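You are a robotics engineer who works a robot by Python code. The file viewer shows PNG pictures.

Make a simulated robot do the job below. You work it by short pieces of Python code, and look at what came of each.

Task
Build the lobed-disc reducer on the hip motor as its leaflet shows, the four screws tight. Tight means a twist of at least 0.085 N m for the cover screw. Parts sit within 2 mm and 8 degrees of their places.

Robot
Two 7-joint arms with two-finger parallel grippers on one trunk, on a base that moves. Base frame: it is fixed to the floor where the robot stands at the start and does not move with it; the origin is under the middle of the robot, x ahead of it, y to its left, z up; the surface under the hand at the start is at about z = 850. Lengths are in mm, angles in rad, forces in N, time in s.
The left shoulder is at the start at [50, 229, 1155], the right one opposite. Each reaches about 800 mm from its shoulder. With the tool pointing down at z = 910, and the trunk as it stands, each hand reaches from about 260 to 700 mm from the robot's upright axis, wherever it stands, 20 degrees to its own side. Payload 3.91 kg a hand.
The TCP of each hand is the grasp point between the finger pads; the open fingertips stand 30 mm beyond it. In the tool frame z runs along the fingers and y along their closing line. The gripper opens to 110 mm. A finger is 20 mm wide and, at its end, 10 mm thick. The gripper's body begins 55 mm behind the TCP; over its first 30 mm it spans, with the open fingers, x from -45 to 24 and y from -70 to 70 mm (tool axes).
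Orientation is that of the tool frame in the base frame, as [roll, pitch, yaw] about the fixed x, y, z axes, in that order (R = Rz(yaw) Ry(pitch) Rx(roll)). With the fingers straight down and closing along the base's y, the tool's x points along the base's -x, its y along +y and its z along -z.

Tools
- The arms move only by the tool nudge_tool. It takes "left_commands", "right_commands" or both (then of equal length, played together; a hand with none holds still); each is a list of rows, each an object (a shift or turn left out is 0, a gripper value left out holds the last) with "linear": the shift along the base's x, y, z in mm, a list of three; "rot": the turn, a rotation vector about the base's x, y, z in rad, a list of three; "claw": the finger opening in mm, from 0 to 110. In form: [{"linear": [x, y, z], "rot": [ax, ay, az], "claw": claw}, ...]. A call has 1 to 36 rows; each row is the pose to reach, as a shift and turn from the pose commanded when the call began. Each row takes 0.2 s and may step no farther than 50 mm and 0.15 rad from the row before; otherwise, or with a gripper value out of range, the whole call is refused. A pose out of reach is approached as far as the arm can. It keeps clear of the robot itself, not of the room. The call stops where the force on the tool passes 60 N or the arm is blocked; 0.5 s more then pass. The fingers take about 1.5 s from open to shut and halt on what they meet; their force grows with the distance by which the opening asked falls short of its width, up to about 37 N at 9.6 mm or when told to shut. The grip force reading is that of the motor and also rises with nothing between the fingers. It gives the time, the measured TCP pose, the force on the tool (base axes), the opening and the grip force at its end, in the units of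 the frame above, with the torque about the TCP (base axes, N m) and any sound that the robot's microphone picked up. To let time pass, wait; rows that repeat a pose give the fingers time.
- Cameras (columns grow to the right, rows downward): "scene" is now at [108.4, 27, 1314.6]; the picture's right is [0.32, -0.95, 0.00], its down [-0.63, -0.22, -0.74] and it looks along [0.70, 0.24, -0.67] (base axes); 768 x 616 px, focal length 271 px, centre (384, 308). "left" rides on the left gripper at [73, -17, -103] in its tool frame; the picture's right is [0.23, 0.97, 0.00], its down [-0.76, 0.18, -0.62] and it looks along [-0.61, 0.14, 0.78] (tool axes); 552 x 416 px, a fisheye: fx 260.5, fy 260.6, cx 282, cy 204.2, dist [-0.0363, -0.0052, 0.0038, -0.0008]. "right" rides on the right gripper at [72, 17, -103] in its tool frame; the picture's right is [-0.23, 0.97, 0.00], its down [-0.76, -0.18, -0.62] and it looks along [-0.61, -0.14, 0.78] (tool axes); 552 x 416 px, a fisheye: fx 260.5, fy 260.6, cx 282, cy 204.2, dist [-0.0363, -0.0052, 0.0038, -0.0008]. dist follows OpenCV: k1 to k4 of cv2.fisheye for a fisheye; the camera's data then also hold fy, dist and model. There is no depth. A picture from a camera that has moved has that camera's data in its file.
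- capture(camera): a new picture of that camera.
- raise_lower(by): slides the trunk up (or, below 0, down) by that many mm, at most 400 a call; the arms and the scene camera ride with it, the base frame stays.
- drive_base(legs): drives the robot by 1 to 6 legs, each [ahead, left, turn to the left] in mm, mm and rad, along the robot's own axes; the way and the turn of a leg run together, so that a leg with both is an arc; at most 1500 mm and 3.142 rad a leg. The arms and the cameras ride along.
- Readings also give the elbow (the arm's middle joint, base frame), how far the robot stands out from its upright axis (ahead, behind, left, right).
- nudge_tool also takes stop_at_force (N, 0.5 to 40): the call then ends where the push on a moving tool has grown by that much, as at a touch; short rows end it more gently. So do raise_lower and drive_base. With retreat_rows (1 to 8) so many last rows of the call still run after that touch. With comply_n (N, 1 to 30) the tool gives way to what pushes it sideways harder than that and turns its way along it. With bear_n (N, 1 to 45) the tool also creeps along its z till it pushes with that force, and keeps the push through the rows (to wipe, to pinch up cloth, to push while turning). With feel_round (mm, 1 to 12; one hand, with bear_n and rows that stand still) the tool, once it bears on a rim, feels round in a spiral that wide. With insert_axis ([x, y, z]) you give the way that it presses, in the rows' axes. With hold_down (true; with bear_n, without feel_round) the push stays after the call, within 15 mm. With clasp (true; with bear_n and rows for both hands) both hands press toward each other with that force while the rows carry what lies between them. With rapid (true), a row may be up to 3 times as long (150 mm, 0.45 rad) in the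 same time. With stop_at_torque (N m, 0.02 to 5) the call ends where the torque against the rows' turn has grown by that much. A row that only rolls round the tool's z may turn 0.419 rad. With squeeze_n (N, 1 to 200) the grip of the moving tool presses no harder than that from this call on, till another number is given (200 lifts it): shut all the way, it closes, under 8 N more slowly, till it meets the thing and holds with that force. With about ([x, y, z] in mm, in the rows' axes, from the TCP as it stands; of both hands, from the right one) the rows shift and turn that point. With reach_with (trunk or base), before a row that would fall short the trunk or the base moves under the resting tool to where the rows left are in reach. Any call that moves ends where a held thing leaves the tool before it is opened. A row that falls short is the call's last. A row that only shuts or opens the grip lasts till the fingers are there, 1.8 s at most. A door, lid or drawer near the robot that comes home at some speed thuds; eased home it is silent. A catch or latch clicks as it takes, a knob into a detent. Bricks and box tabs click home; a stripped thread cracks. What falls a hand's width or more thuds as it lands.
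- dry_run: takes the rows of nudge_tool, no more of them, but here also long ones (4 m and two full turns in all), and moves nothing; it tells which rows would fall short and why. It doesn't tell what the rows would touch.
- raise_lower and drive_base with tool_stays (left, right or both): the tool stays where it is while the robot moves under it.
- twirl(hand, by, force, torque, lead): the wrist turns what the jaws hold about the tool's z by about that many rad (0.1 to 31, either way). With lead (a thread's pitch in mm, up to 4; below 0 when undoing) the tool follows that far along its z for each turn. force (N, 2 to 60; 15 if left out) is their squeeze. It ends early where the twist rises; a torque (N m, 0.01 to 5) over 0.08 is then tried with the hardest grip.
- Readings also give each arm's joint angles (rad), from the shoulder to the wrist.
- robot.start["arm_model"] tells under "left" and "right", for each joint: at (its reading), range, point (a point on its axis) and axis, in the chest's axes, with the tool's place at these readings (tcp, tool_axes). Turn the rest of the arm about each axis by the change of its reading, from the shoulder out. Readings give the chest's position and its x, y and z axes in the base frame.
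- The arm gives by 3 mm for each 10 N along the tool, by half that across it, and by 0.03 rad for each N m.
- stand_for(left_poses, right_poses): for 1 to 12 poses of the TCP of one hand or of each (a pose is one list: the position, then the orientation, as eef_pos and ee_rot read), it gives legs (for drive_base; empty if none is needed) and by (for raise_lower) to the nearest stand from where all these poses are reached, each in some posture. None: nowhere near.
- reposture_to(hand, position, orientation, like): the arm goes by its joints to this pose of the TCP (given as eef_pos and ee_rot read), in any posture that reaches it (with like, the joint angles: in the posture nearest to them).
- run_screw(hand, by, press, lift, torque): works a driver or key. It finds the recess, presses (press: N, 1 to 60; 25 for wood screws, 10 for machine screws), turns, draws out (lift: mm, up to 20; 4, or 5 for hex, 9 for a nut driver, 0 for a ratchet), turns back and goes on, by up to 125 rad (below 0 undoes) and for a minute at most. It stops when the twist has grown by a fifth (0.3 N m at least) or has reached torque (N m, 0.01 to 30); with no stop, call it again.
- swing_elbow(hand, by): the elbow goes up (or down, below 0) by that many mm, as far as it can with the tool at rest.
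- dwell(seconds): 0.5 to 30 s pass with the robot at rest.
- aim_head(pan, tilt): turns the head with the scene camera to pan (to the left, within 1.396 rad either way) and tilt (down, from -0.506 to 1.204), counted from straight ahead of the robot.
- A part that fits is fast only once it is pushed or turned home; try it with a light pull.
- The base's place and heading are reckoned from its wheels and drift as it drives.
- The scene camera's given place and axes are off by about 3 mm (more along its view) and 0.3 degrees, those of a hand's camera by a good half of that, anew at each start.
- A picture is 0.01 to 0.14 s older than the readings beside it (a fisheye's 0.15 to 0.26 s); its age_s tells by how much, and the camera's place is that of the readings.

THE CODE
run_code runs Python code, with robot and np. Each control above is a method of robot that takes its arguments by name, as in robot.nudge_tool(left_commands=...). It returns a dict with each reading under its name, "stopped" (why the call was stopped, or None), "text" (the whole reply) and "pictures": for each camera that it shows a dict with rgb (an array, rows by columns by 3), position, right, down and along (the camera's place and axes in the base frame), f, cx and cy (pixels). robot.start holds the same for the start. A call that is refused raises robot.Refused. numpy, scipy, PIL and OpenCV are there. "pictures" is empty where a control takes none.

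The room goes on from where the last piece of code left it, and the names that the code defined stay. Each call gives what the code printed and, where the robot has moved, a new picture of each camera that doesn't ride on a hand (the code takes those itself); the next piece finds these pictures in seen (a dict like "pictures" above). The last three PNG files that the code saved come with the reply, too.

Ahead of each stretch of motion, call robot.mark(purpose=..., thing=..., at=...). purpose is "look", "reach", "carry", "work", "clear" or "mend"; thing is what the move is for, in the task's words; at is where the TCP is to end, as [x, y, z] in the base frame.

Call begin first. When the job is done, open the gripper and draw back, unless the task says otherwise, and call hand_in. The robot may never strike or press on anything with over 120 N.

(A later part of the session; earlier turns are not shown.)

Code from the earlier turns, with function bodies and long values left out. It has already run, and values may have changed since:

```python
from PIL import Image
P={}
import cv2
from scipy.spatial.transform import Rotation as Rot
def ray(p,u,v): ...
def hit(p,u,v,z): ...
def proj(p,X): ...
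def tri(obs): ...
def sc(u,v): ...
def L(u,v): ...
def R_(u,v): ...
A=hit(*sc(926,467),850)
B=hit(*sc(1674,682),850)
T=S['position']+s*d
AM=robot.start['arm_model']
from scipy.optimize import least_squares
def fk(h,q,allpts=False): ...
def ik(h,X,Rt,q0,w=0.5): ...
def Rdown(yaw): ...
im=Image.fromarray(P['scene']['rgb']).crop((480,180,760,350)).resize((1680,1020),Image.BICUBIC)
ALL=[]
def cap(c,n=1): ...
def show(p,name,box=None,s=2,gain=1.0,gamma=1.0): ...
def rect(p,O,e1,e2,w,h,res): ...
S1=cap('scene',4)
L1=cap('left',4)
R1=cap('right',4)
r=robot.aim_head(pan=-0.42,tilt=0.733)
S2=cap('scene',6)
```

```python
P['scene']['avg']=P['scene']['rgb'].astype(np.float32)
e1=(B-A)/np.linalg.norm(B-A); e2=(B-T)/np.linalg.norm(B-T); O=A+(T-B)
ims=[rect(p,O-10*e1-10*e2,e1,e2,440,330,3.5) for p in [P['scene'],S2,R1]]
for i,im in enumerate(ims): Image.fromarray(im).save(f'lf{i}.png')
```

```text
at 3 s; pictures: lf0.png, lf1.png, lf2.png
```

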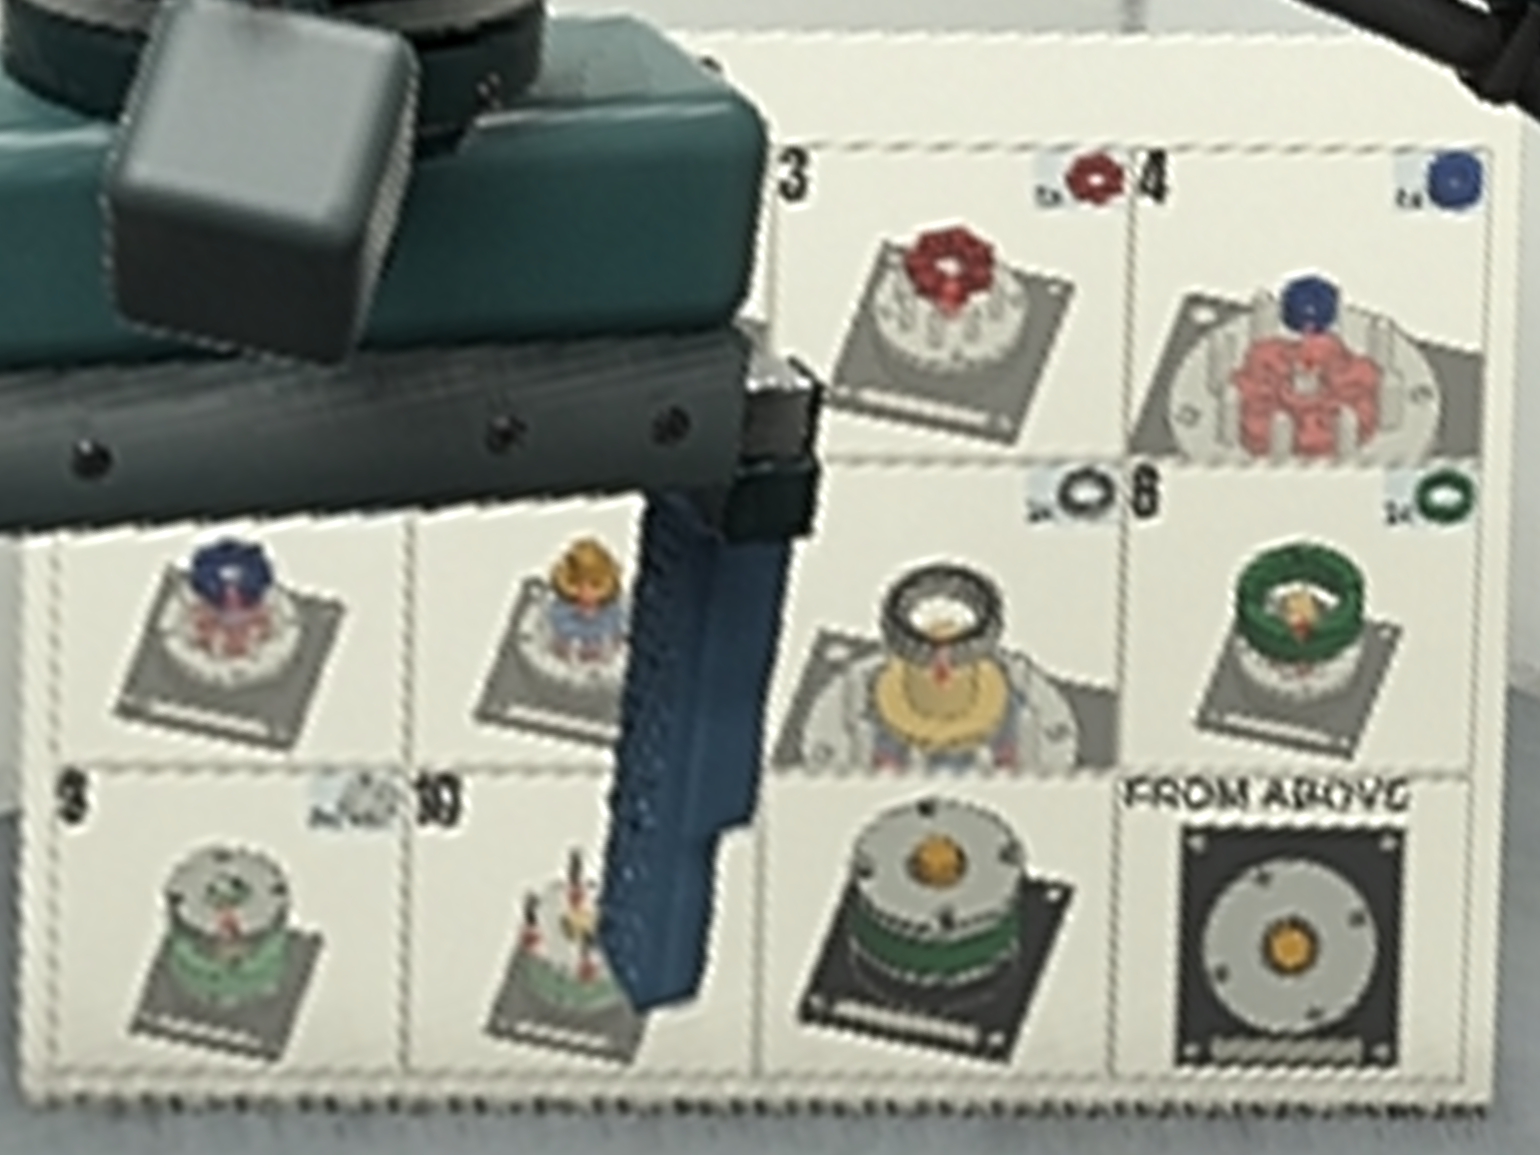

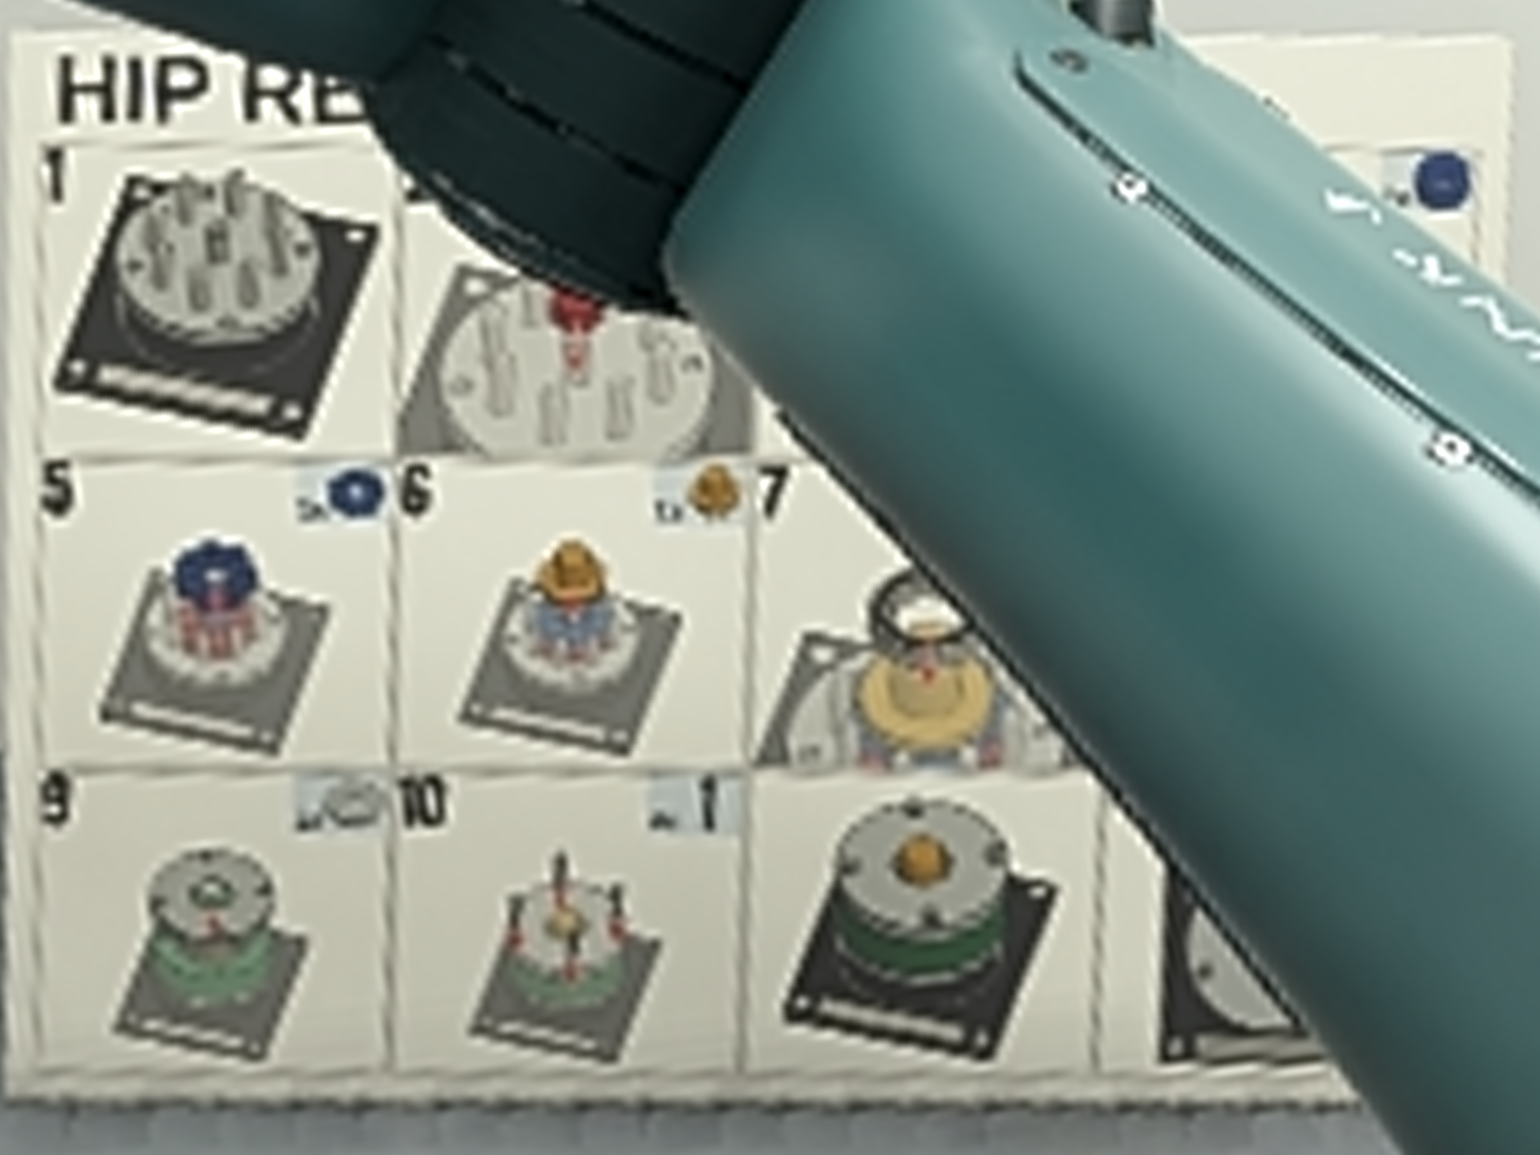

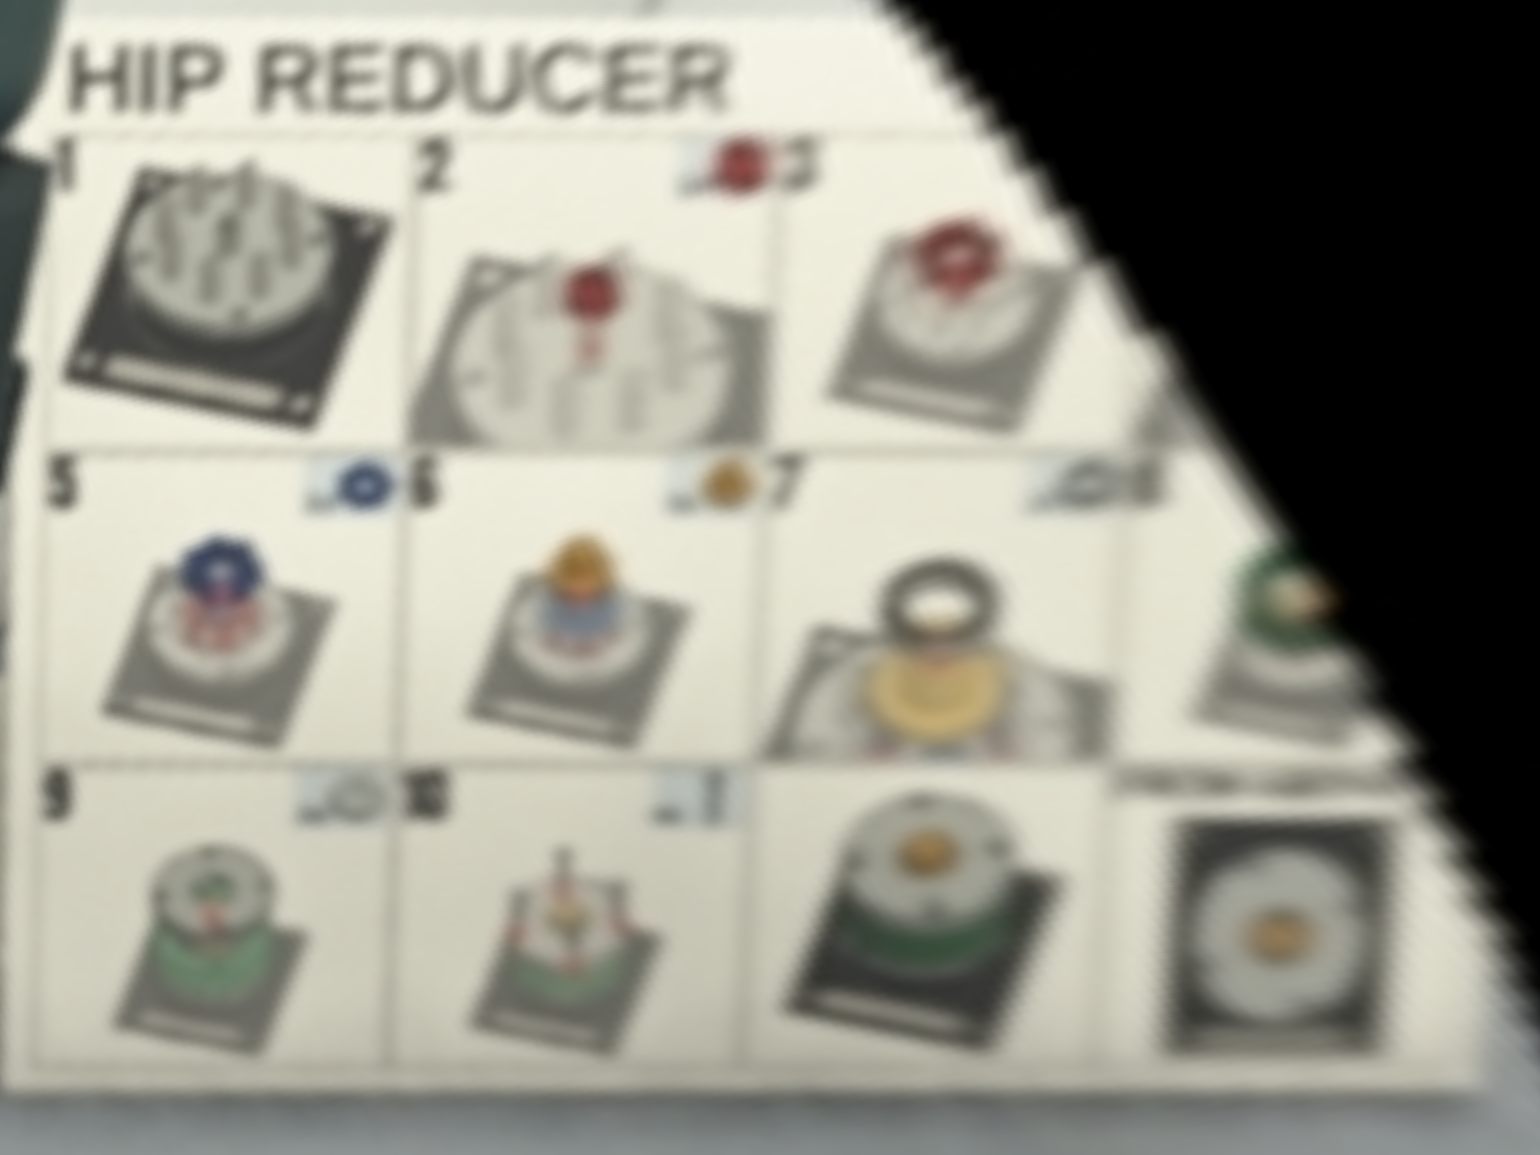

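```python
from PIL import ImageDraw
def top(p,c,z,half,res,grid=10,gain=1.0,gamma=1.0,marks=(),circ=(),label=True,stretch=False):
    # top view: right = +x, up = +y (base frame)
    im=rect(p,[c[0]-half,c[1]+half,z],[1,0,0],[0,-1,0],2*half,2*half,res).astype(np.float32)
    if stretch:
        lo,hi=stretch if isinstance(stretch,tuple) else np.percentile(im,[1,99.5]); im=np.clip((im-lo)/(hi-lo),0,1)*255
    im=Image.fromarray(np.clip(255*(im/255*gain)**gamma,0,255).astype(np.uint8)); d=ImageDraw.Draw(im)
    f=lambda x,y:((x-c[0]+half)*res,(c[1]+half-y)*res)
    if grid:
        for x in np.arange(np.ceil((c[0]-half)/grid)*grid,c[0]+half,grid):
            u,_=f(x,0); d.line([u,0,u,8],fill=(255,0,255)); d.text((u+2,8),'%g'%x,fill=(255,0,255))
        for y in np.arange(np.ceil((c[1]-half)/grid)*grid,c[1]+half,grid):
            _,v=f(0,y); d.line([0,v,8,v],fill=(255,0,255)); d.text((10,v-5),'%g'%y,fill=(255,0,255))
    for m in marks:
        u,v=f(m[0],m[1]); d.line([u-5,v,u+5,v],fill=(0,255,0)); d.line([u,v-5,u,v+5],fill=(0,255,0))
    for m in circ:
        u,v=f(m[0],m[1]); r_=m[2]*res; d.ellipse([u-r_,v-r_,u+r_,v+r_],outline=(0,255,255))
    return im
def tile(ims,name,cols=None):
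    cols=cols or len(ims); w=max(i.width for i in ims);h=max(i.height for i in ims); rows=-(-len(ims)//cols)
    o=Image.new('RGB',(w*cols,h*rows))
    for k,i in enumerate(ims): o.paste(i,((k%cols)*w,(k//cols)*h))
    o.save(name)
P['left']['avg']=P['left']['rgb'].astype(np.float32);P['right']['avg']=P['right']['rgb'].astype(np.float32)
tile([top(p,(511,123),886,60,5.5) for p in [S1,S2,R1,L1]],'a.png',2)
show(L1,'l.png')
tile([top(p,c,857,35,6) for c in [(818,71),(731,41)] for p in [S1,S2,R1]],'b.png',3)
```

```text
at 3 s; pictures: a.png, l.png, b.png
```

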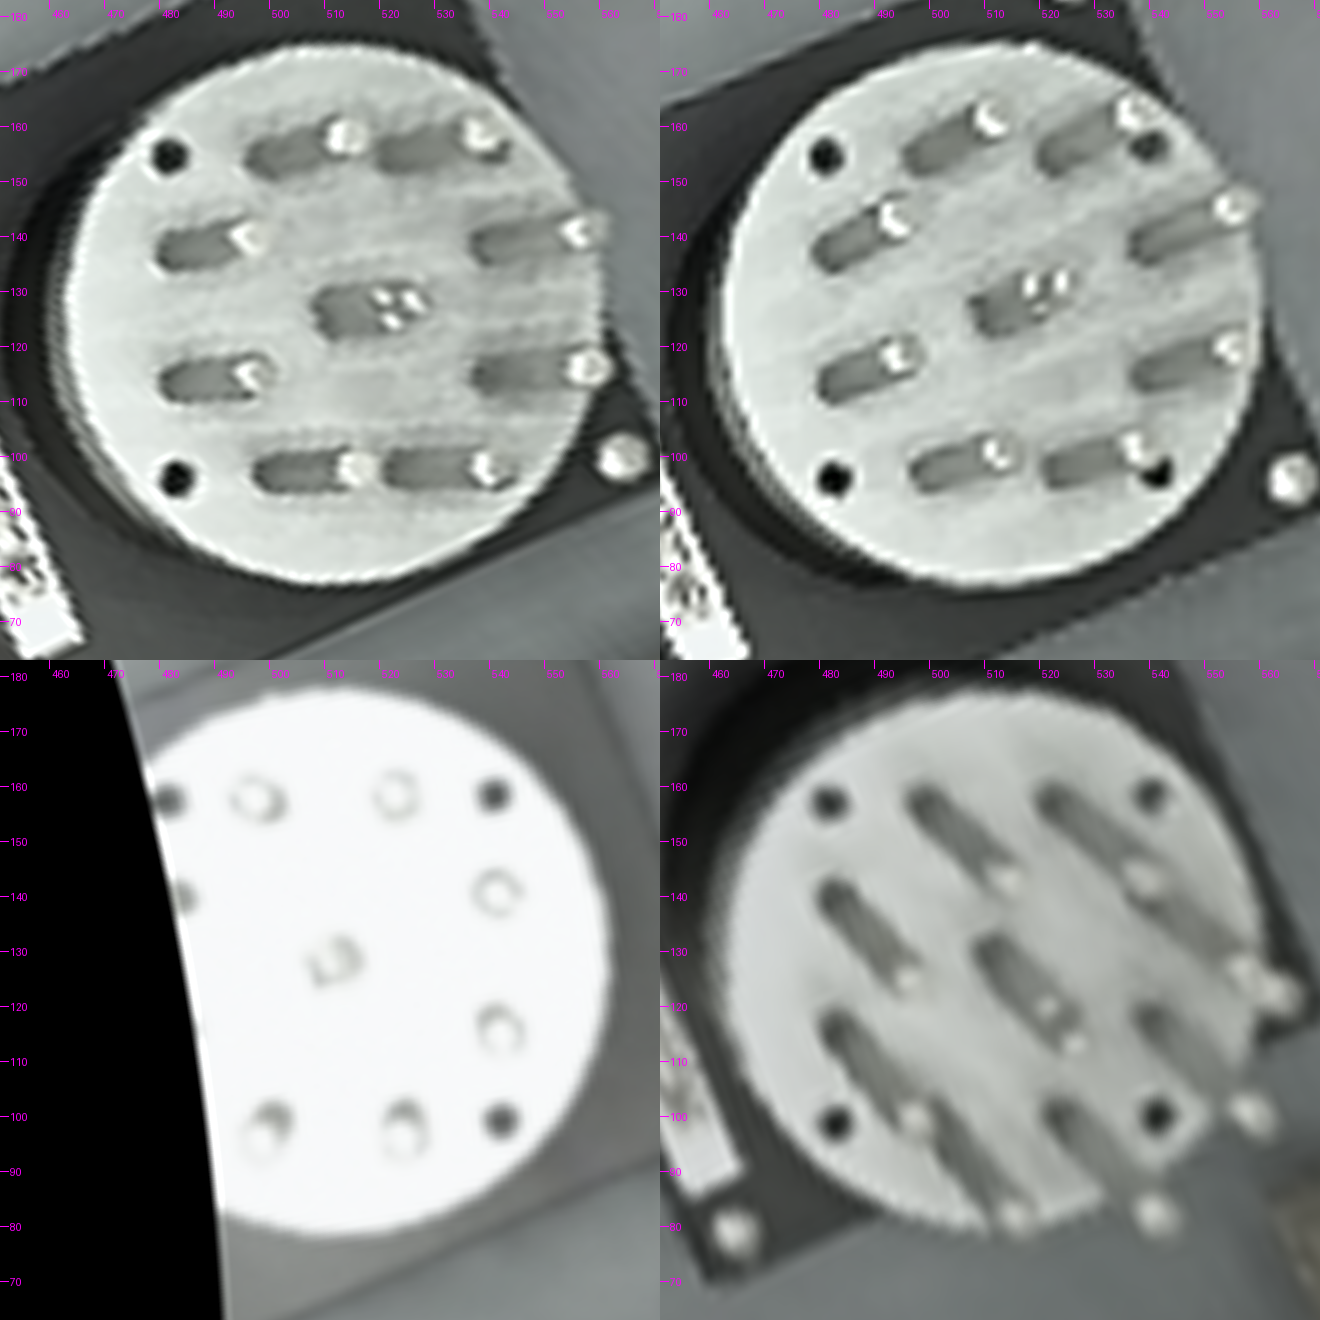

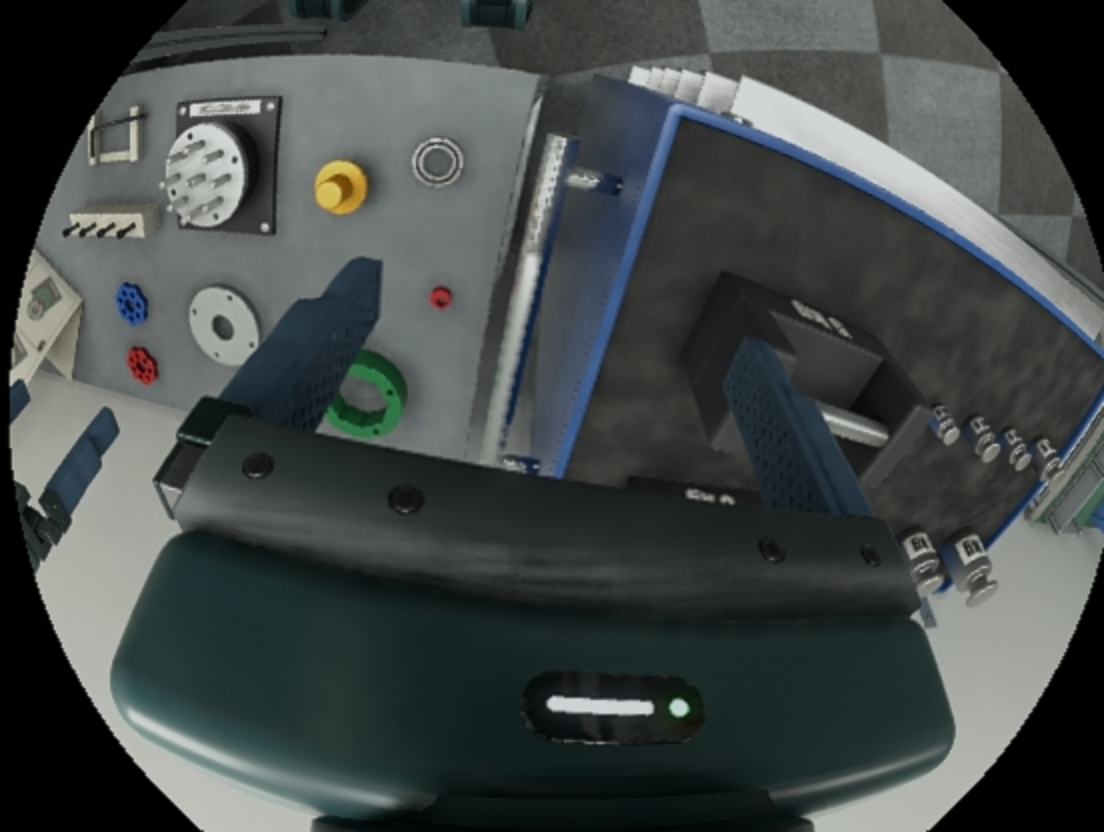

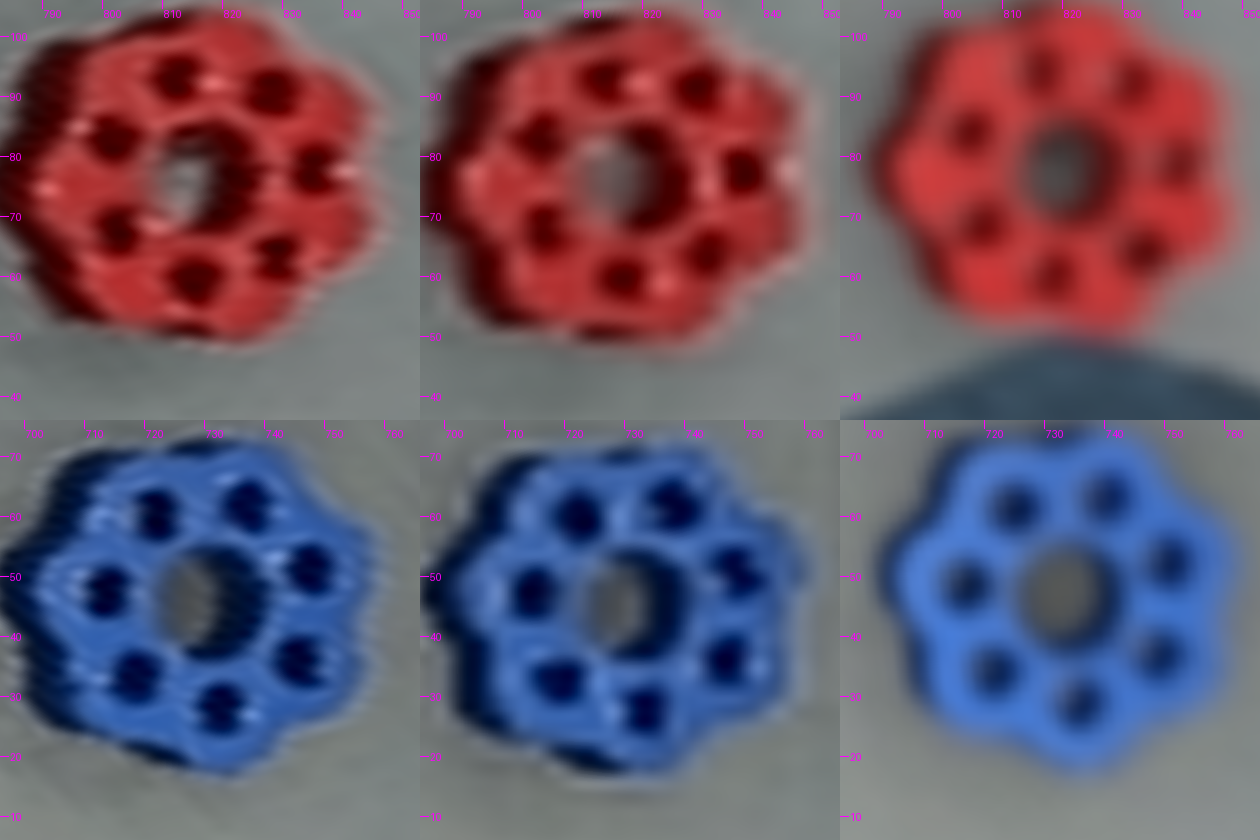

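```python
tile([top(p,c,857,16,11,grid=5) for c in [(516,385),(561,318)] for p in [S1,S2,R1,L1]],'a.png',4)
tile([top(p,c,z,h,180/h) for c,z,h in [((410,317),855,30),((467,257),870,30),((665,367),875,60),((686,191),855,60)] for p in [S1,S2,R1,L1]],'b.png',4)
tile([top(p,(511,127),z,12,14,grid=5,stretch=True) for z in [906] for p in [S1,S2,R1,L1]],'c.png',4)
```

```text
at 3 s; pictures: a.png, b.png, c.png
```

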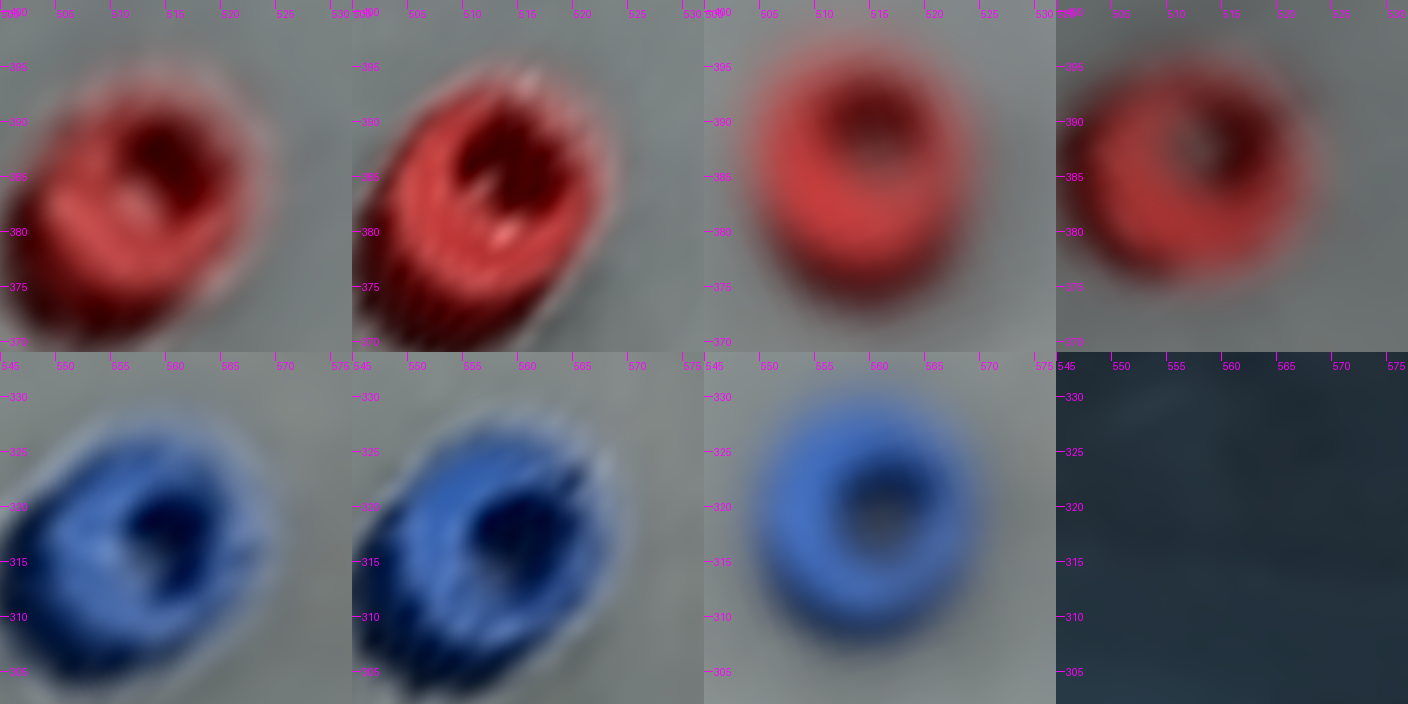

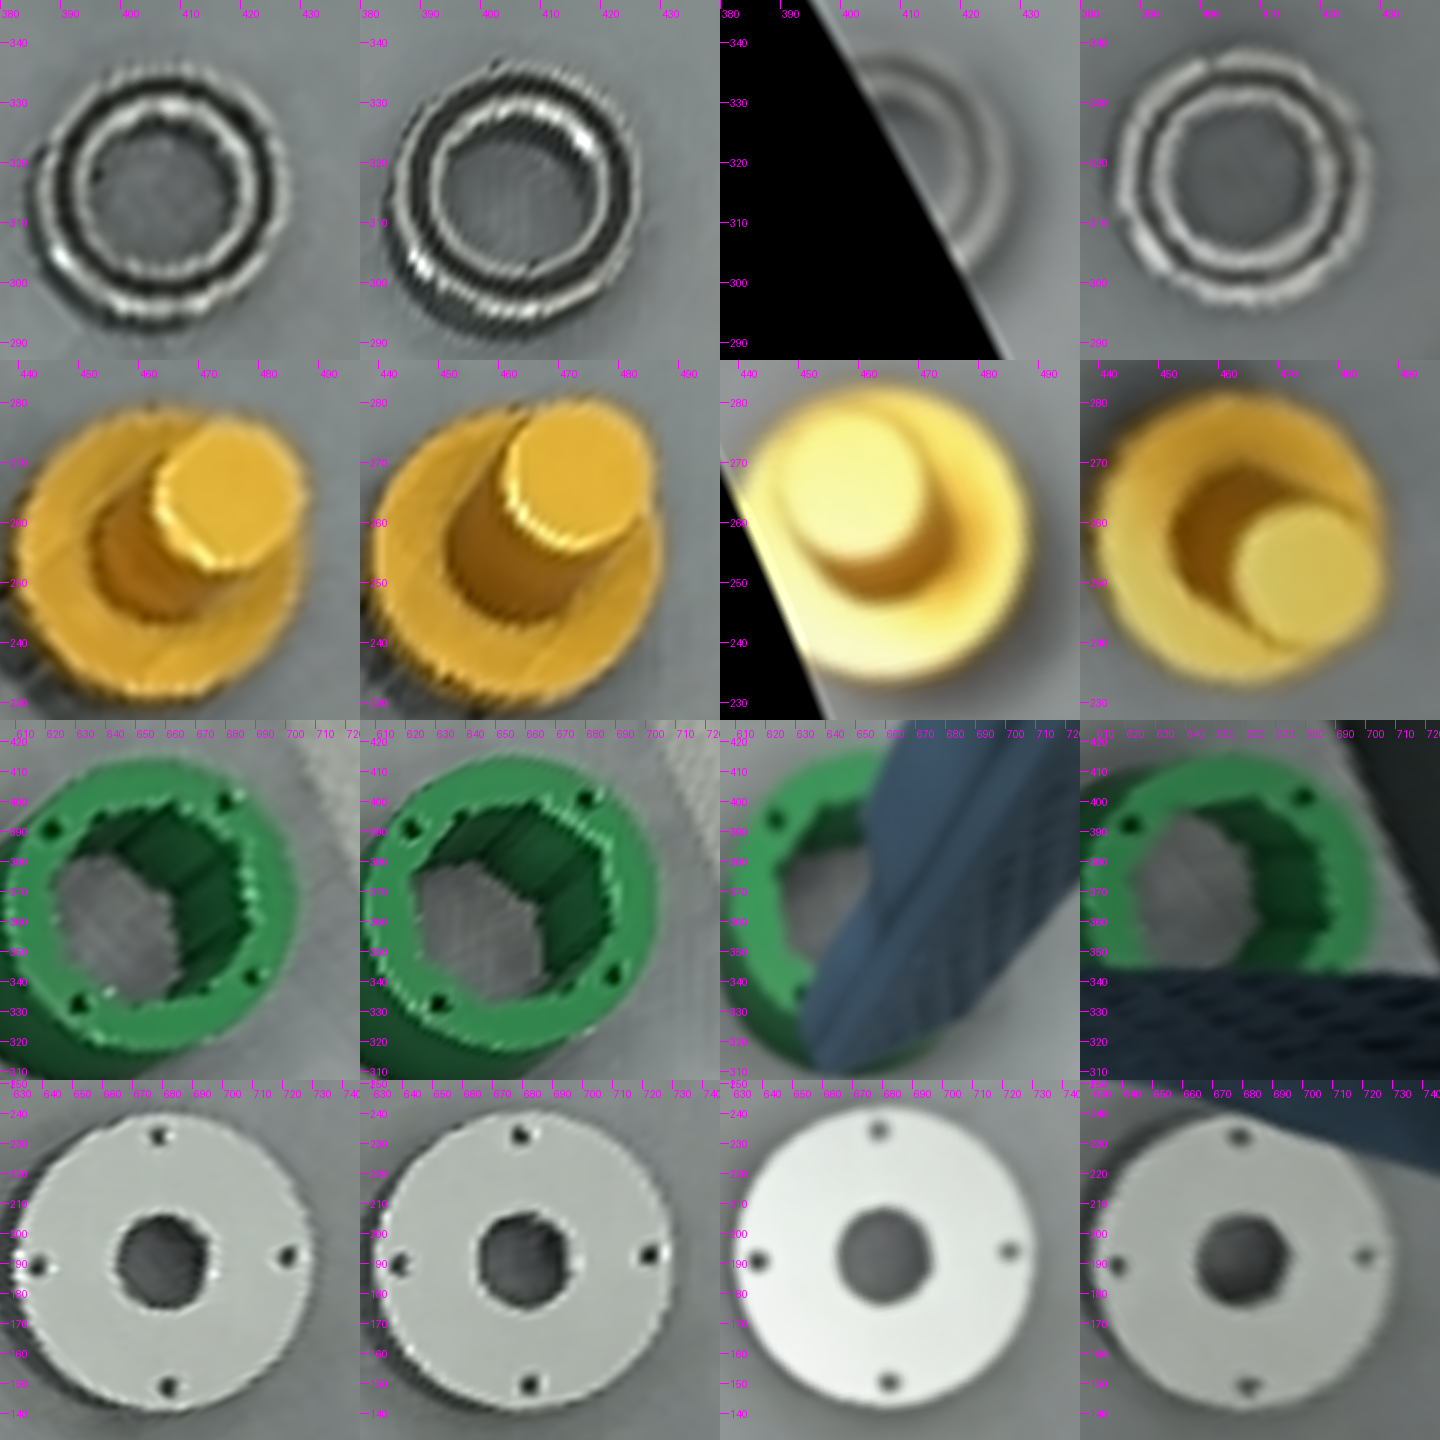

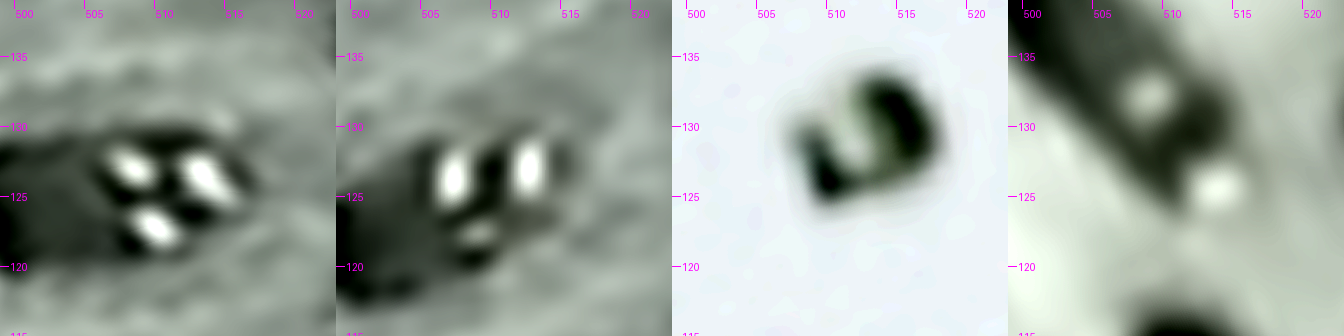

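```python
nn=np.array([np.cos(.41),np.sin(.41),0]);tt=np.array([-np.sin(.41),np.cos(.41),0])
X,e=tri([(S1,290,395),(S2,92,552),(L1,278,68.5)]);print('handle',X,e,X@nn,X@tt, 'cam t',np.array([513,385,0])@tt)
ST={}
def upd(r):
    global LAST
    LAST=r
    for h in ['left','right']:
        if h+'_eef_pos' in r:
            ST[h]=dict(p=np.array(r[h+'_eef_pos'],float),R=Rot.from_euler('xyz',r[h+'_ee_rot']).as_matrix(),w=r[h+'_gripper_width'],q=np.array(r[h+'_joint angles']),F=np.array(r[h+'_ft_force']),T=np.array(r[h+'_ft_torque']),g=r[h+'_grasp_force'])
    if 'chest position' in r: ST['chest']=np.array(r['chest position']);ST['cax']=np.array(r['chest axes'])
    return r
upd(r)
print({k:v for k,v in r.items() if k not in('text','pictures')})
def yawof(Rm): return np.arctan2(-Rm[1,0],-Rm[0,0])
def rep(r,hs=('left','right')):
    upd(r)
    print('t',r.get('time_s'),'stopped:',r['stopped'])
    known=('time_s','left_','right_','trunk travel','robot x','stands out','chest','head pan')
    for l in r['text'].split('\n'):
        if not l.startswith(known): print('  >',l)
    for h in hs:
        s=ST[h];print(h,'p',s['p'],'yaw %.1f'%np.degrees(yawof(s['R'])),'z',np.round(s['R'][:,2],3).tolist(),'w',s['w'],'g',s['g'],'F',s['F'],'T',s['T'],'q',s['q'])
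    print('chest',ST['chest'])
from scipy.interpolate import PchipInterpolator
def path(h,wps,v=38,w=0.12,n=None,p0=None,R0=None,ease=True):
    # wps: list of (pos,R,claw); returns rows along a smooth curve
    p0=ST[h]['p'] if p0 is None else p0; R0=ST[h]['R'] if R0 is None else R0
    pts=[np.zeros(6)];cl=[None];prevR=R0;acc=np.zeros(3)
    for p,Rm,c in wps:
        if Rm is None: Rm=prevR
        if np.ndim(Rm)==1: rv=np.array(Rm); Rm=Rot.from_rotvec(rv).as_matrix()@R0
        else:
            rv=Rot.from_matrix(Rm@R0.T).as_rotvec()
        pts.append(np.r_[np.asarray(p)-p0,rv]);cl.append(c);prevR=Rm
    pts=np.array(pts)
    d=np.maximum(np.maximum(np.linalg.norm(np.diff(pts[:,:3],axis=0),axis=1)/v,np.linalg.norm(np.diff(pts[:,3:],axis=0),axis=1)/w),1e-3)
    s=np.r_[0,np.cumsum(d)]
    f=PchipInterpolator(s,pts) if len(pts)>2 else (lambda x:np.outer(x/s[-1],pts[-1]))
    N=n or max(1,int(np.ceil(s[-1]*1.15))+1)
    while True:
        u=np.arange(N+1)/N
        if ease: u=0.55*u+0.45*(3*u**2-2*u**3)
        Q=f(u*s[-1]); dd=np.diff(Q,axis=0)
        if np.linalg.norm(dd[:,:3],axis=1).max()<49 and np.linalg.norm(dd[:,3:],axis=1).max()<0.146: break
        N+=1
    rows=[]
    for k in range(1,N+1):
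        row=dict(linear=Q[k,:3].round(3).tolist(),rot=Q[k,3:].round(5).tolist())
        j=min(np.searchsorted(s,u[k]*s[-1]-1e-9),len(s)-1)
        if cl[j] is not None: row['claw']=float(cl[j])
        rows.append(row)
    return rows
def go(h,wps,v=38,w=0.12,n=None,quiet=False,**kw):
    rows=path(h,wps,v,w,n)
    r=robot.nudge_tool(**{h+'_commands':rows},**kw)
    if quiet: upd(r)
    else: rep(r,(h,))
    return r
def dry(h,wps,**k):
    print(robot.dry_run(**{h+'_commands':path(h,wps,**k)})['text'])
dry('left',[([490,375,1010],Rdown(.42),45),([513,385,930],Rdown(.42),45),([513,385,882],Rdown(.42),45)])
```

```text
handle [333.03 382.53 874.8 ] [array([-0.9,  0.5]), array([ 1.6, -2.6]), array([ 0.2, -0.5])] 457.90499869405505 218.07966217896808 cam t 148.60493152838404
{'stopped': None, 'time_s': 3.4, 'left_eef_pos': [344.0, 397.1, 1167.9], 'left_ee_rot': [3.141, -0.001, -2.722], 'left_ft_force': [-0.4, 0.2, -0.9], 'left_ft_torque': [0.04, -0.01, 0.03], 'left_gripper_width': 110.3, 'left_grasp_force': 0.0, 'left_joint angles': [-0.075, 2.199, 0.552, 2.121, -0.813, 1.569, -2.386], 'left_elbow': [56.1, 484.1, 1342.3], 'right_eef_pos': [602.2, 156.1, 1125.7], 'right_ee_rot': [3.141, 0.002, -2.723], 'right_ft_force': [-0.6, 0.3, 0.1], 'right_ft_torque': [-0.02, 0.01, -0.01], 'right_gripper_width': 109.7, 'right_grasp_force': 0.1, 'right_joint angles': [1.77, 0.328, -1.318, 1.538, -1.384, 1.888, -1.878], 'right_elbow': [612.2, -128.4, 1217.6], 'trunk travel left (down, up)': [-375.0, 128.0], 'robot x, y, heading': [173.0, 14.4, 0.424], 'stands out': [492.0, 295.0, 548.0, 376.0], 'chest position': [173.9, 16.8, 1154.8], 'chest axes': [[0.9136, 0.4067, 0.0], [-0.4067, 0.9136, 0.0], [0.0, 0.0, 1.0]], 'head pan, tilt': [-0.421, 0.733]}
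every row is in reach
at 3 s; pictures: scene
```

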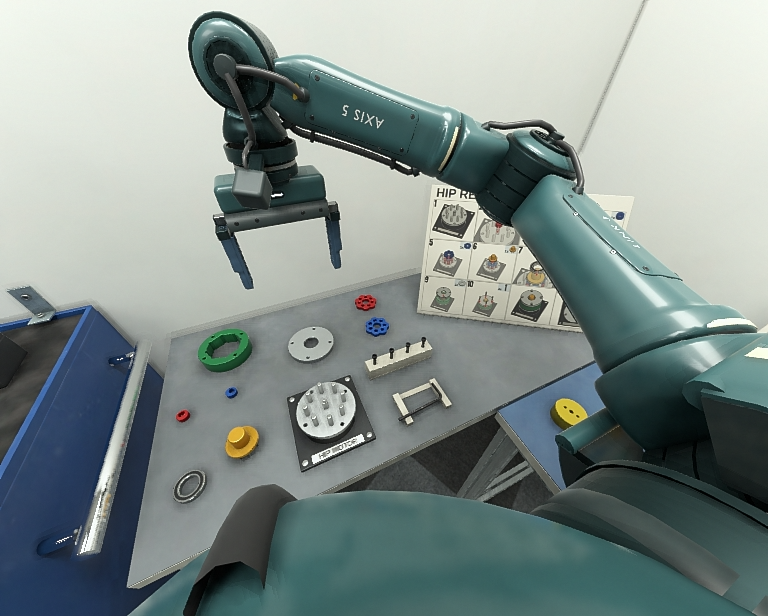

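```python
show(S2,'a.png',(0,270,120,360),6);show(R1,'b.png',(490,180,552,250),8);show(S1,'c.png',(300,200,360,260),8)
for p,u,v in [(S1,378,286.5),(S1,640,341),(S2,171,338),(S2,419,273),(R1,195,233),(R1,390,196)]:
    X=hit(p,u,v,849);print(X,X@nn,X@tt)
```

```text
[694.81 509.93 849.  ] 840.4854621824986 190.71072429539325
[951.89 -64.02 849.  ] 847.4734962127662 -438.1471999992559
[699.15 514.75 849.  ] 846.3890993658401 193.3953173227163
[957.04 -77.9  849.  ] 846.6736828826981 -452.929291831809
[939.69  30.46 849.  ] 873.9492055231143 -346.63339535124976
[766.71 402.97 849.  ] 863.7975053634932 63.95177631785628
at 3 s; pictures: a.png, b.png, c.png
```

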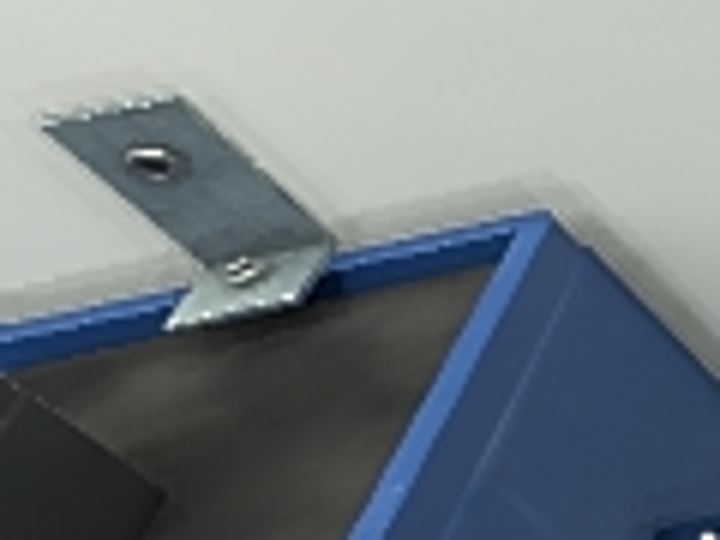

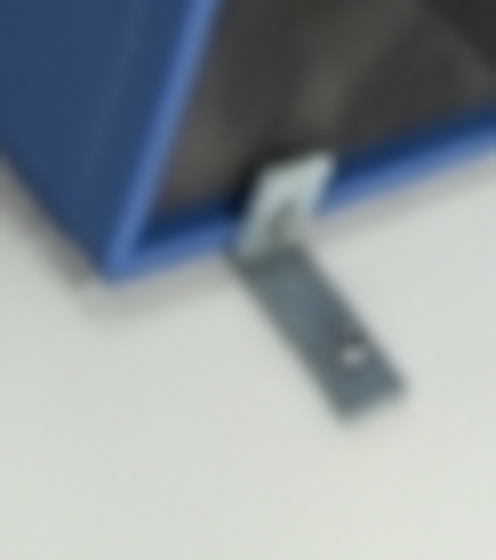

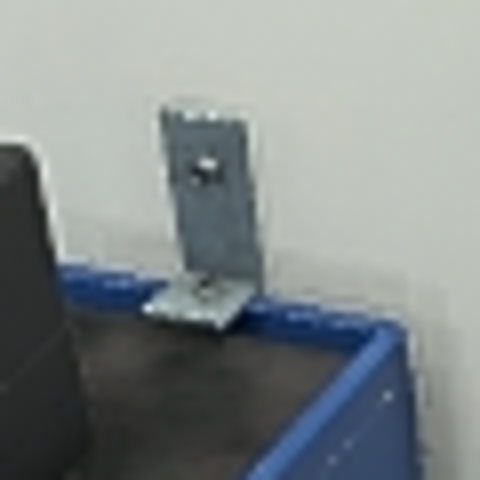

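```python
X,e=tri([(S2,24.6,296.3),(R1,533.6,223.6),(S1,325.2,220.8)]);print('wall',X,e,X@nn)
def both(wl,wr,v=38,w=0.12,**kw):
    n=max(len(path('left',wl,v,w)),len(path('right',wr,v,w)))
    r=robot.nudge_tool(left_commands=path('left',wl,v,w,n),right_commands=path('right',wr,v,w,n),**kw); rep(r); return r
robot.mark(purpose='reach',thing='red cam (left hand), red disc (right hand)',at=[513,385,925])
both([([470,375,1040],Rdown(.42),40),([513,385,925],Rdown(.42),40)],[([800,70,965],Rdown(np.radians(11)),80)])
L2=cap('left',4);R2=cap('right',4)
show(L2,'l.png');show(R2,'r.png')
tile([top(L2,c,857,16,20,grid=5,gain=1.3) for c in [(513,385),(559,320)]],'a.png')
```

```text
wall [ 652.12  656.75 1012.86] [array([ 0.3, -0.5]), array([-0.4, -1. ]), array([-0.3, -0.6])] 859.8588400165693
t 6.1 stopped: None
  > left joints allow a turn about the tool's z of: [0.698, -5.236]
  > right joints allow a turn about the tool's z of: [5.236, -0.524]
left p [512.6 384.  925.2] yaw 24.0 z [0.0, -0.001, -1.0] w 40.1 g 0.1 F [-0.4 -0.3  0.6] T [-0.03  0.04  0.03] q [-1.07  2.54  0.76  1.79 -1.23  1.01 -2.22]
right p [797.5  71.3 964.5] yaw 11.1 z [-0.002, -0.003, -1.0] w 79.9 g 0.0 F [-1.1  0.4 -0.1] T [-0.01 -0.05 -0.03] q [ 1.58  0.48 -1.59  1.08 -1.55  1.57 -2.32]
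chest [ 173.8   16.6 1154.3]
at 6 s; pictures: scene, l.png, r.png, a.png
```

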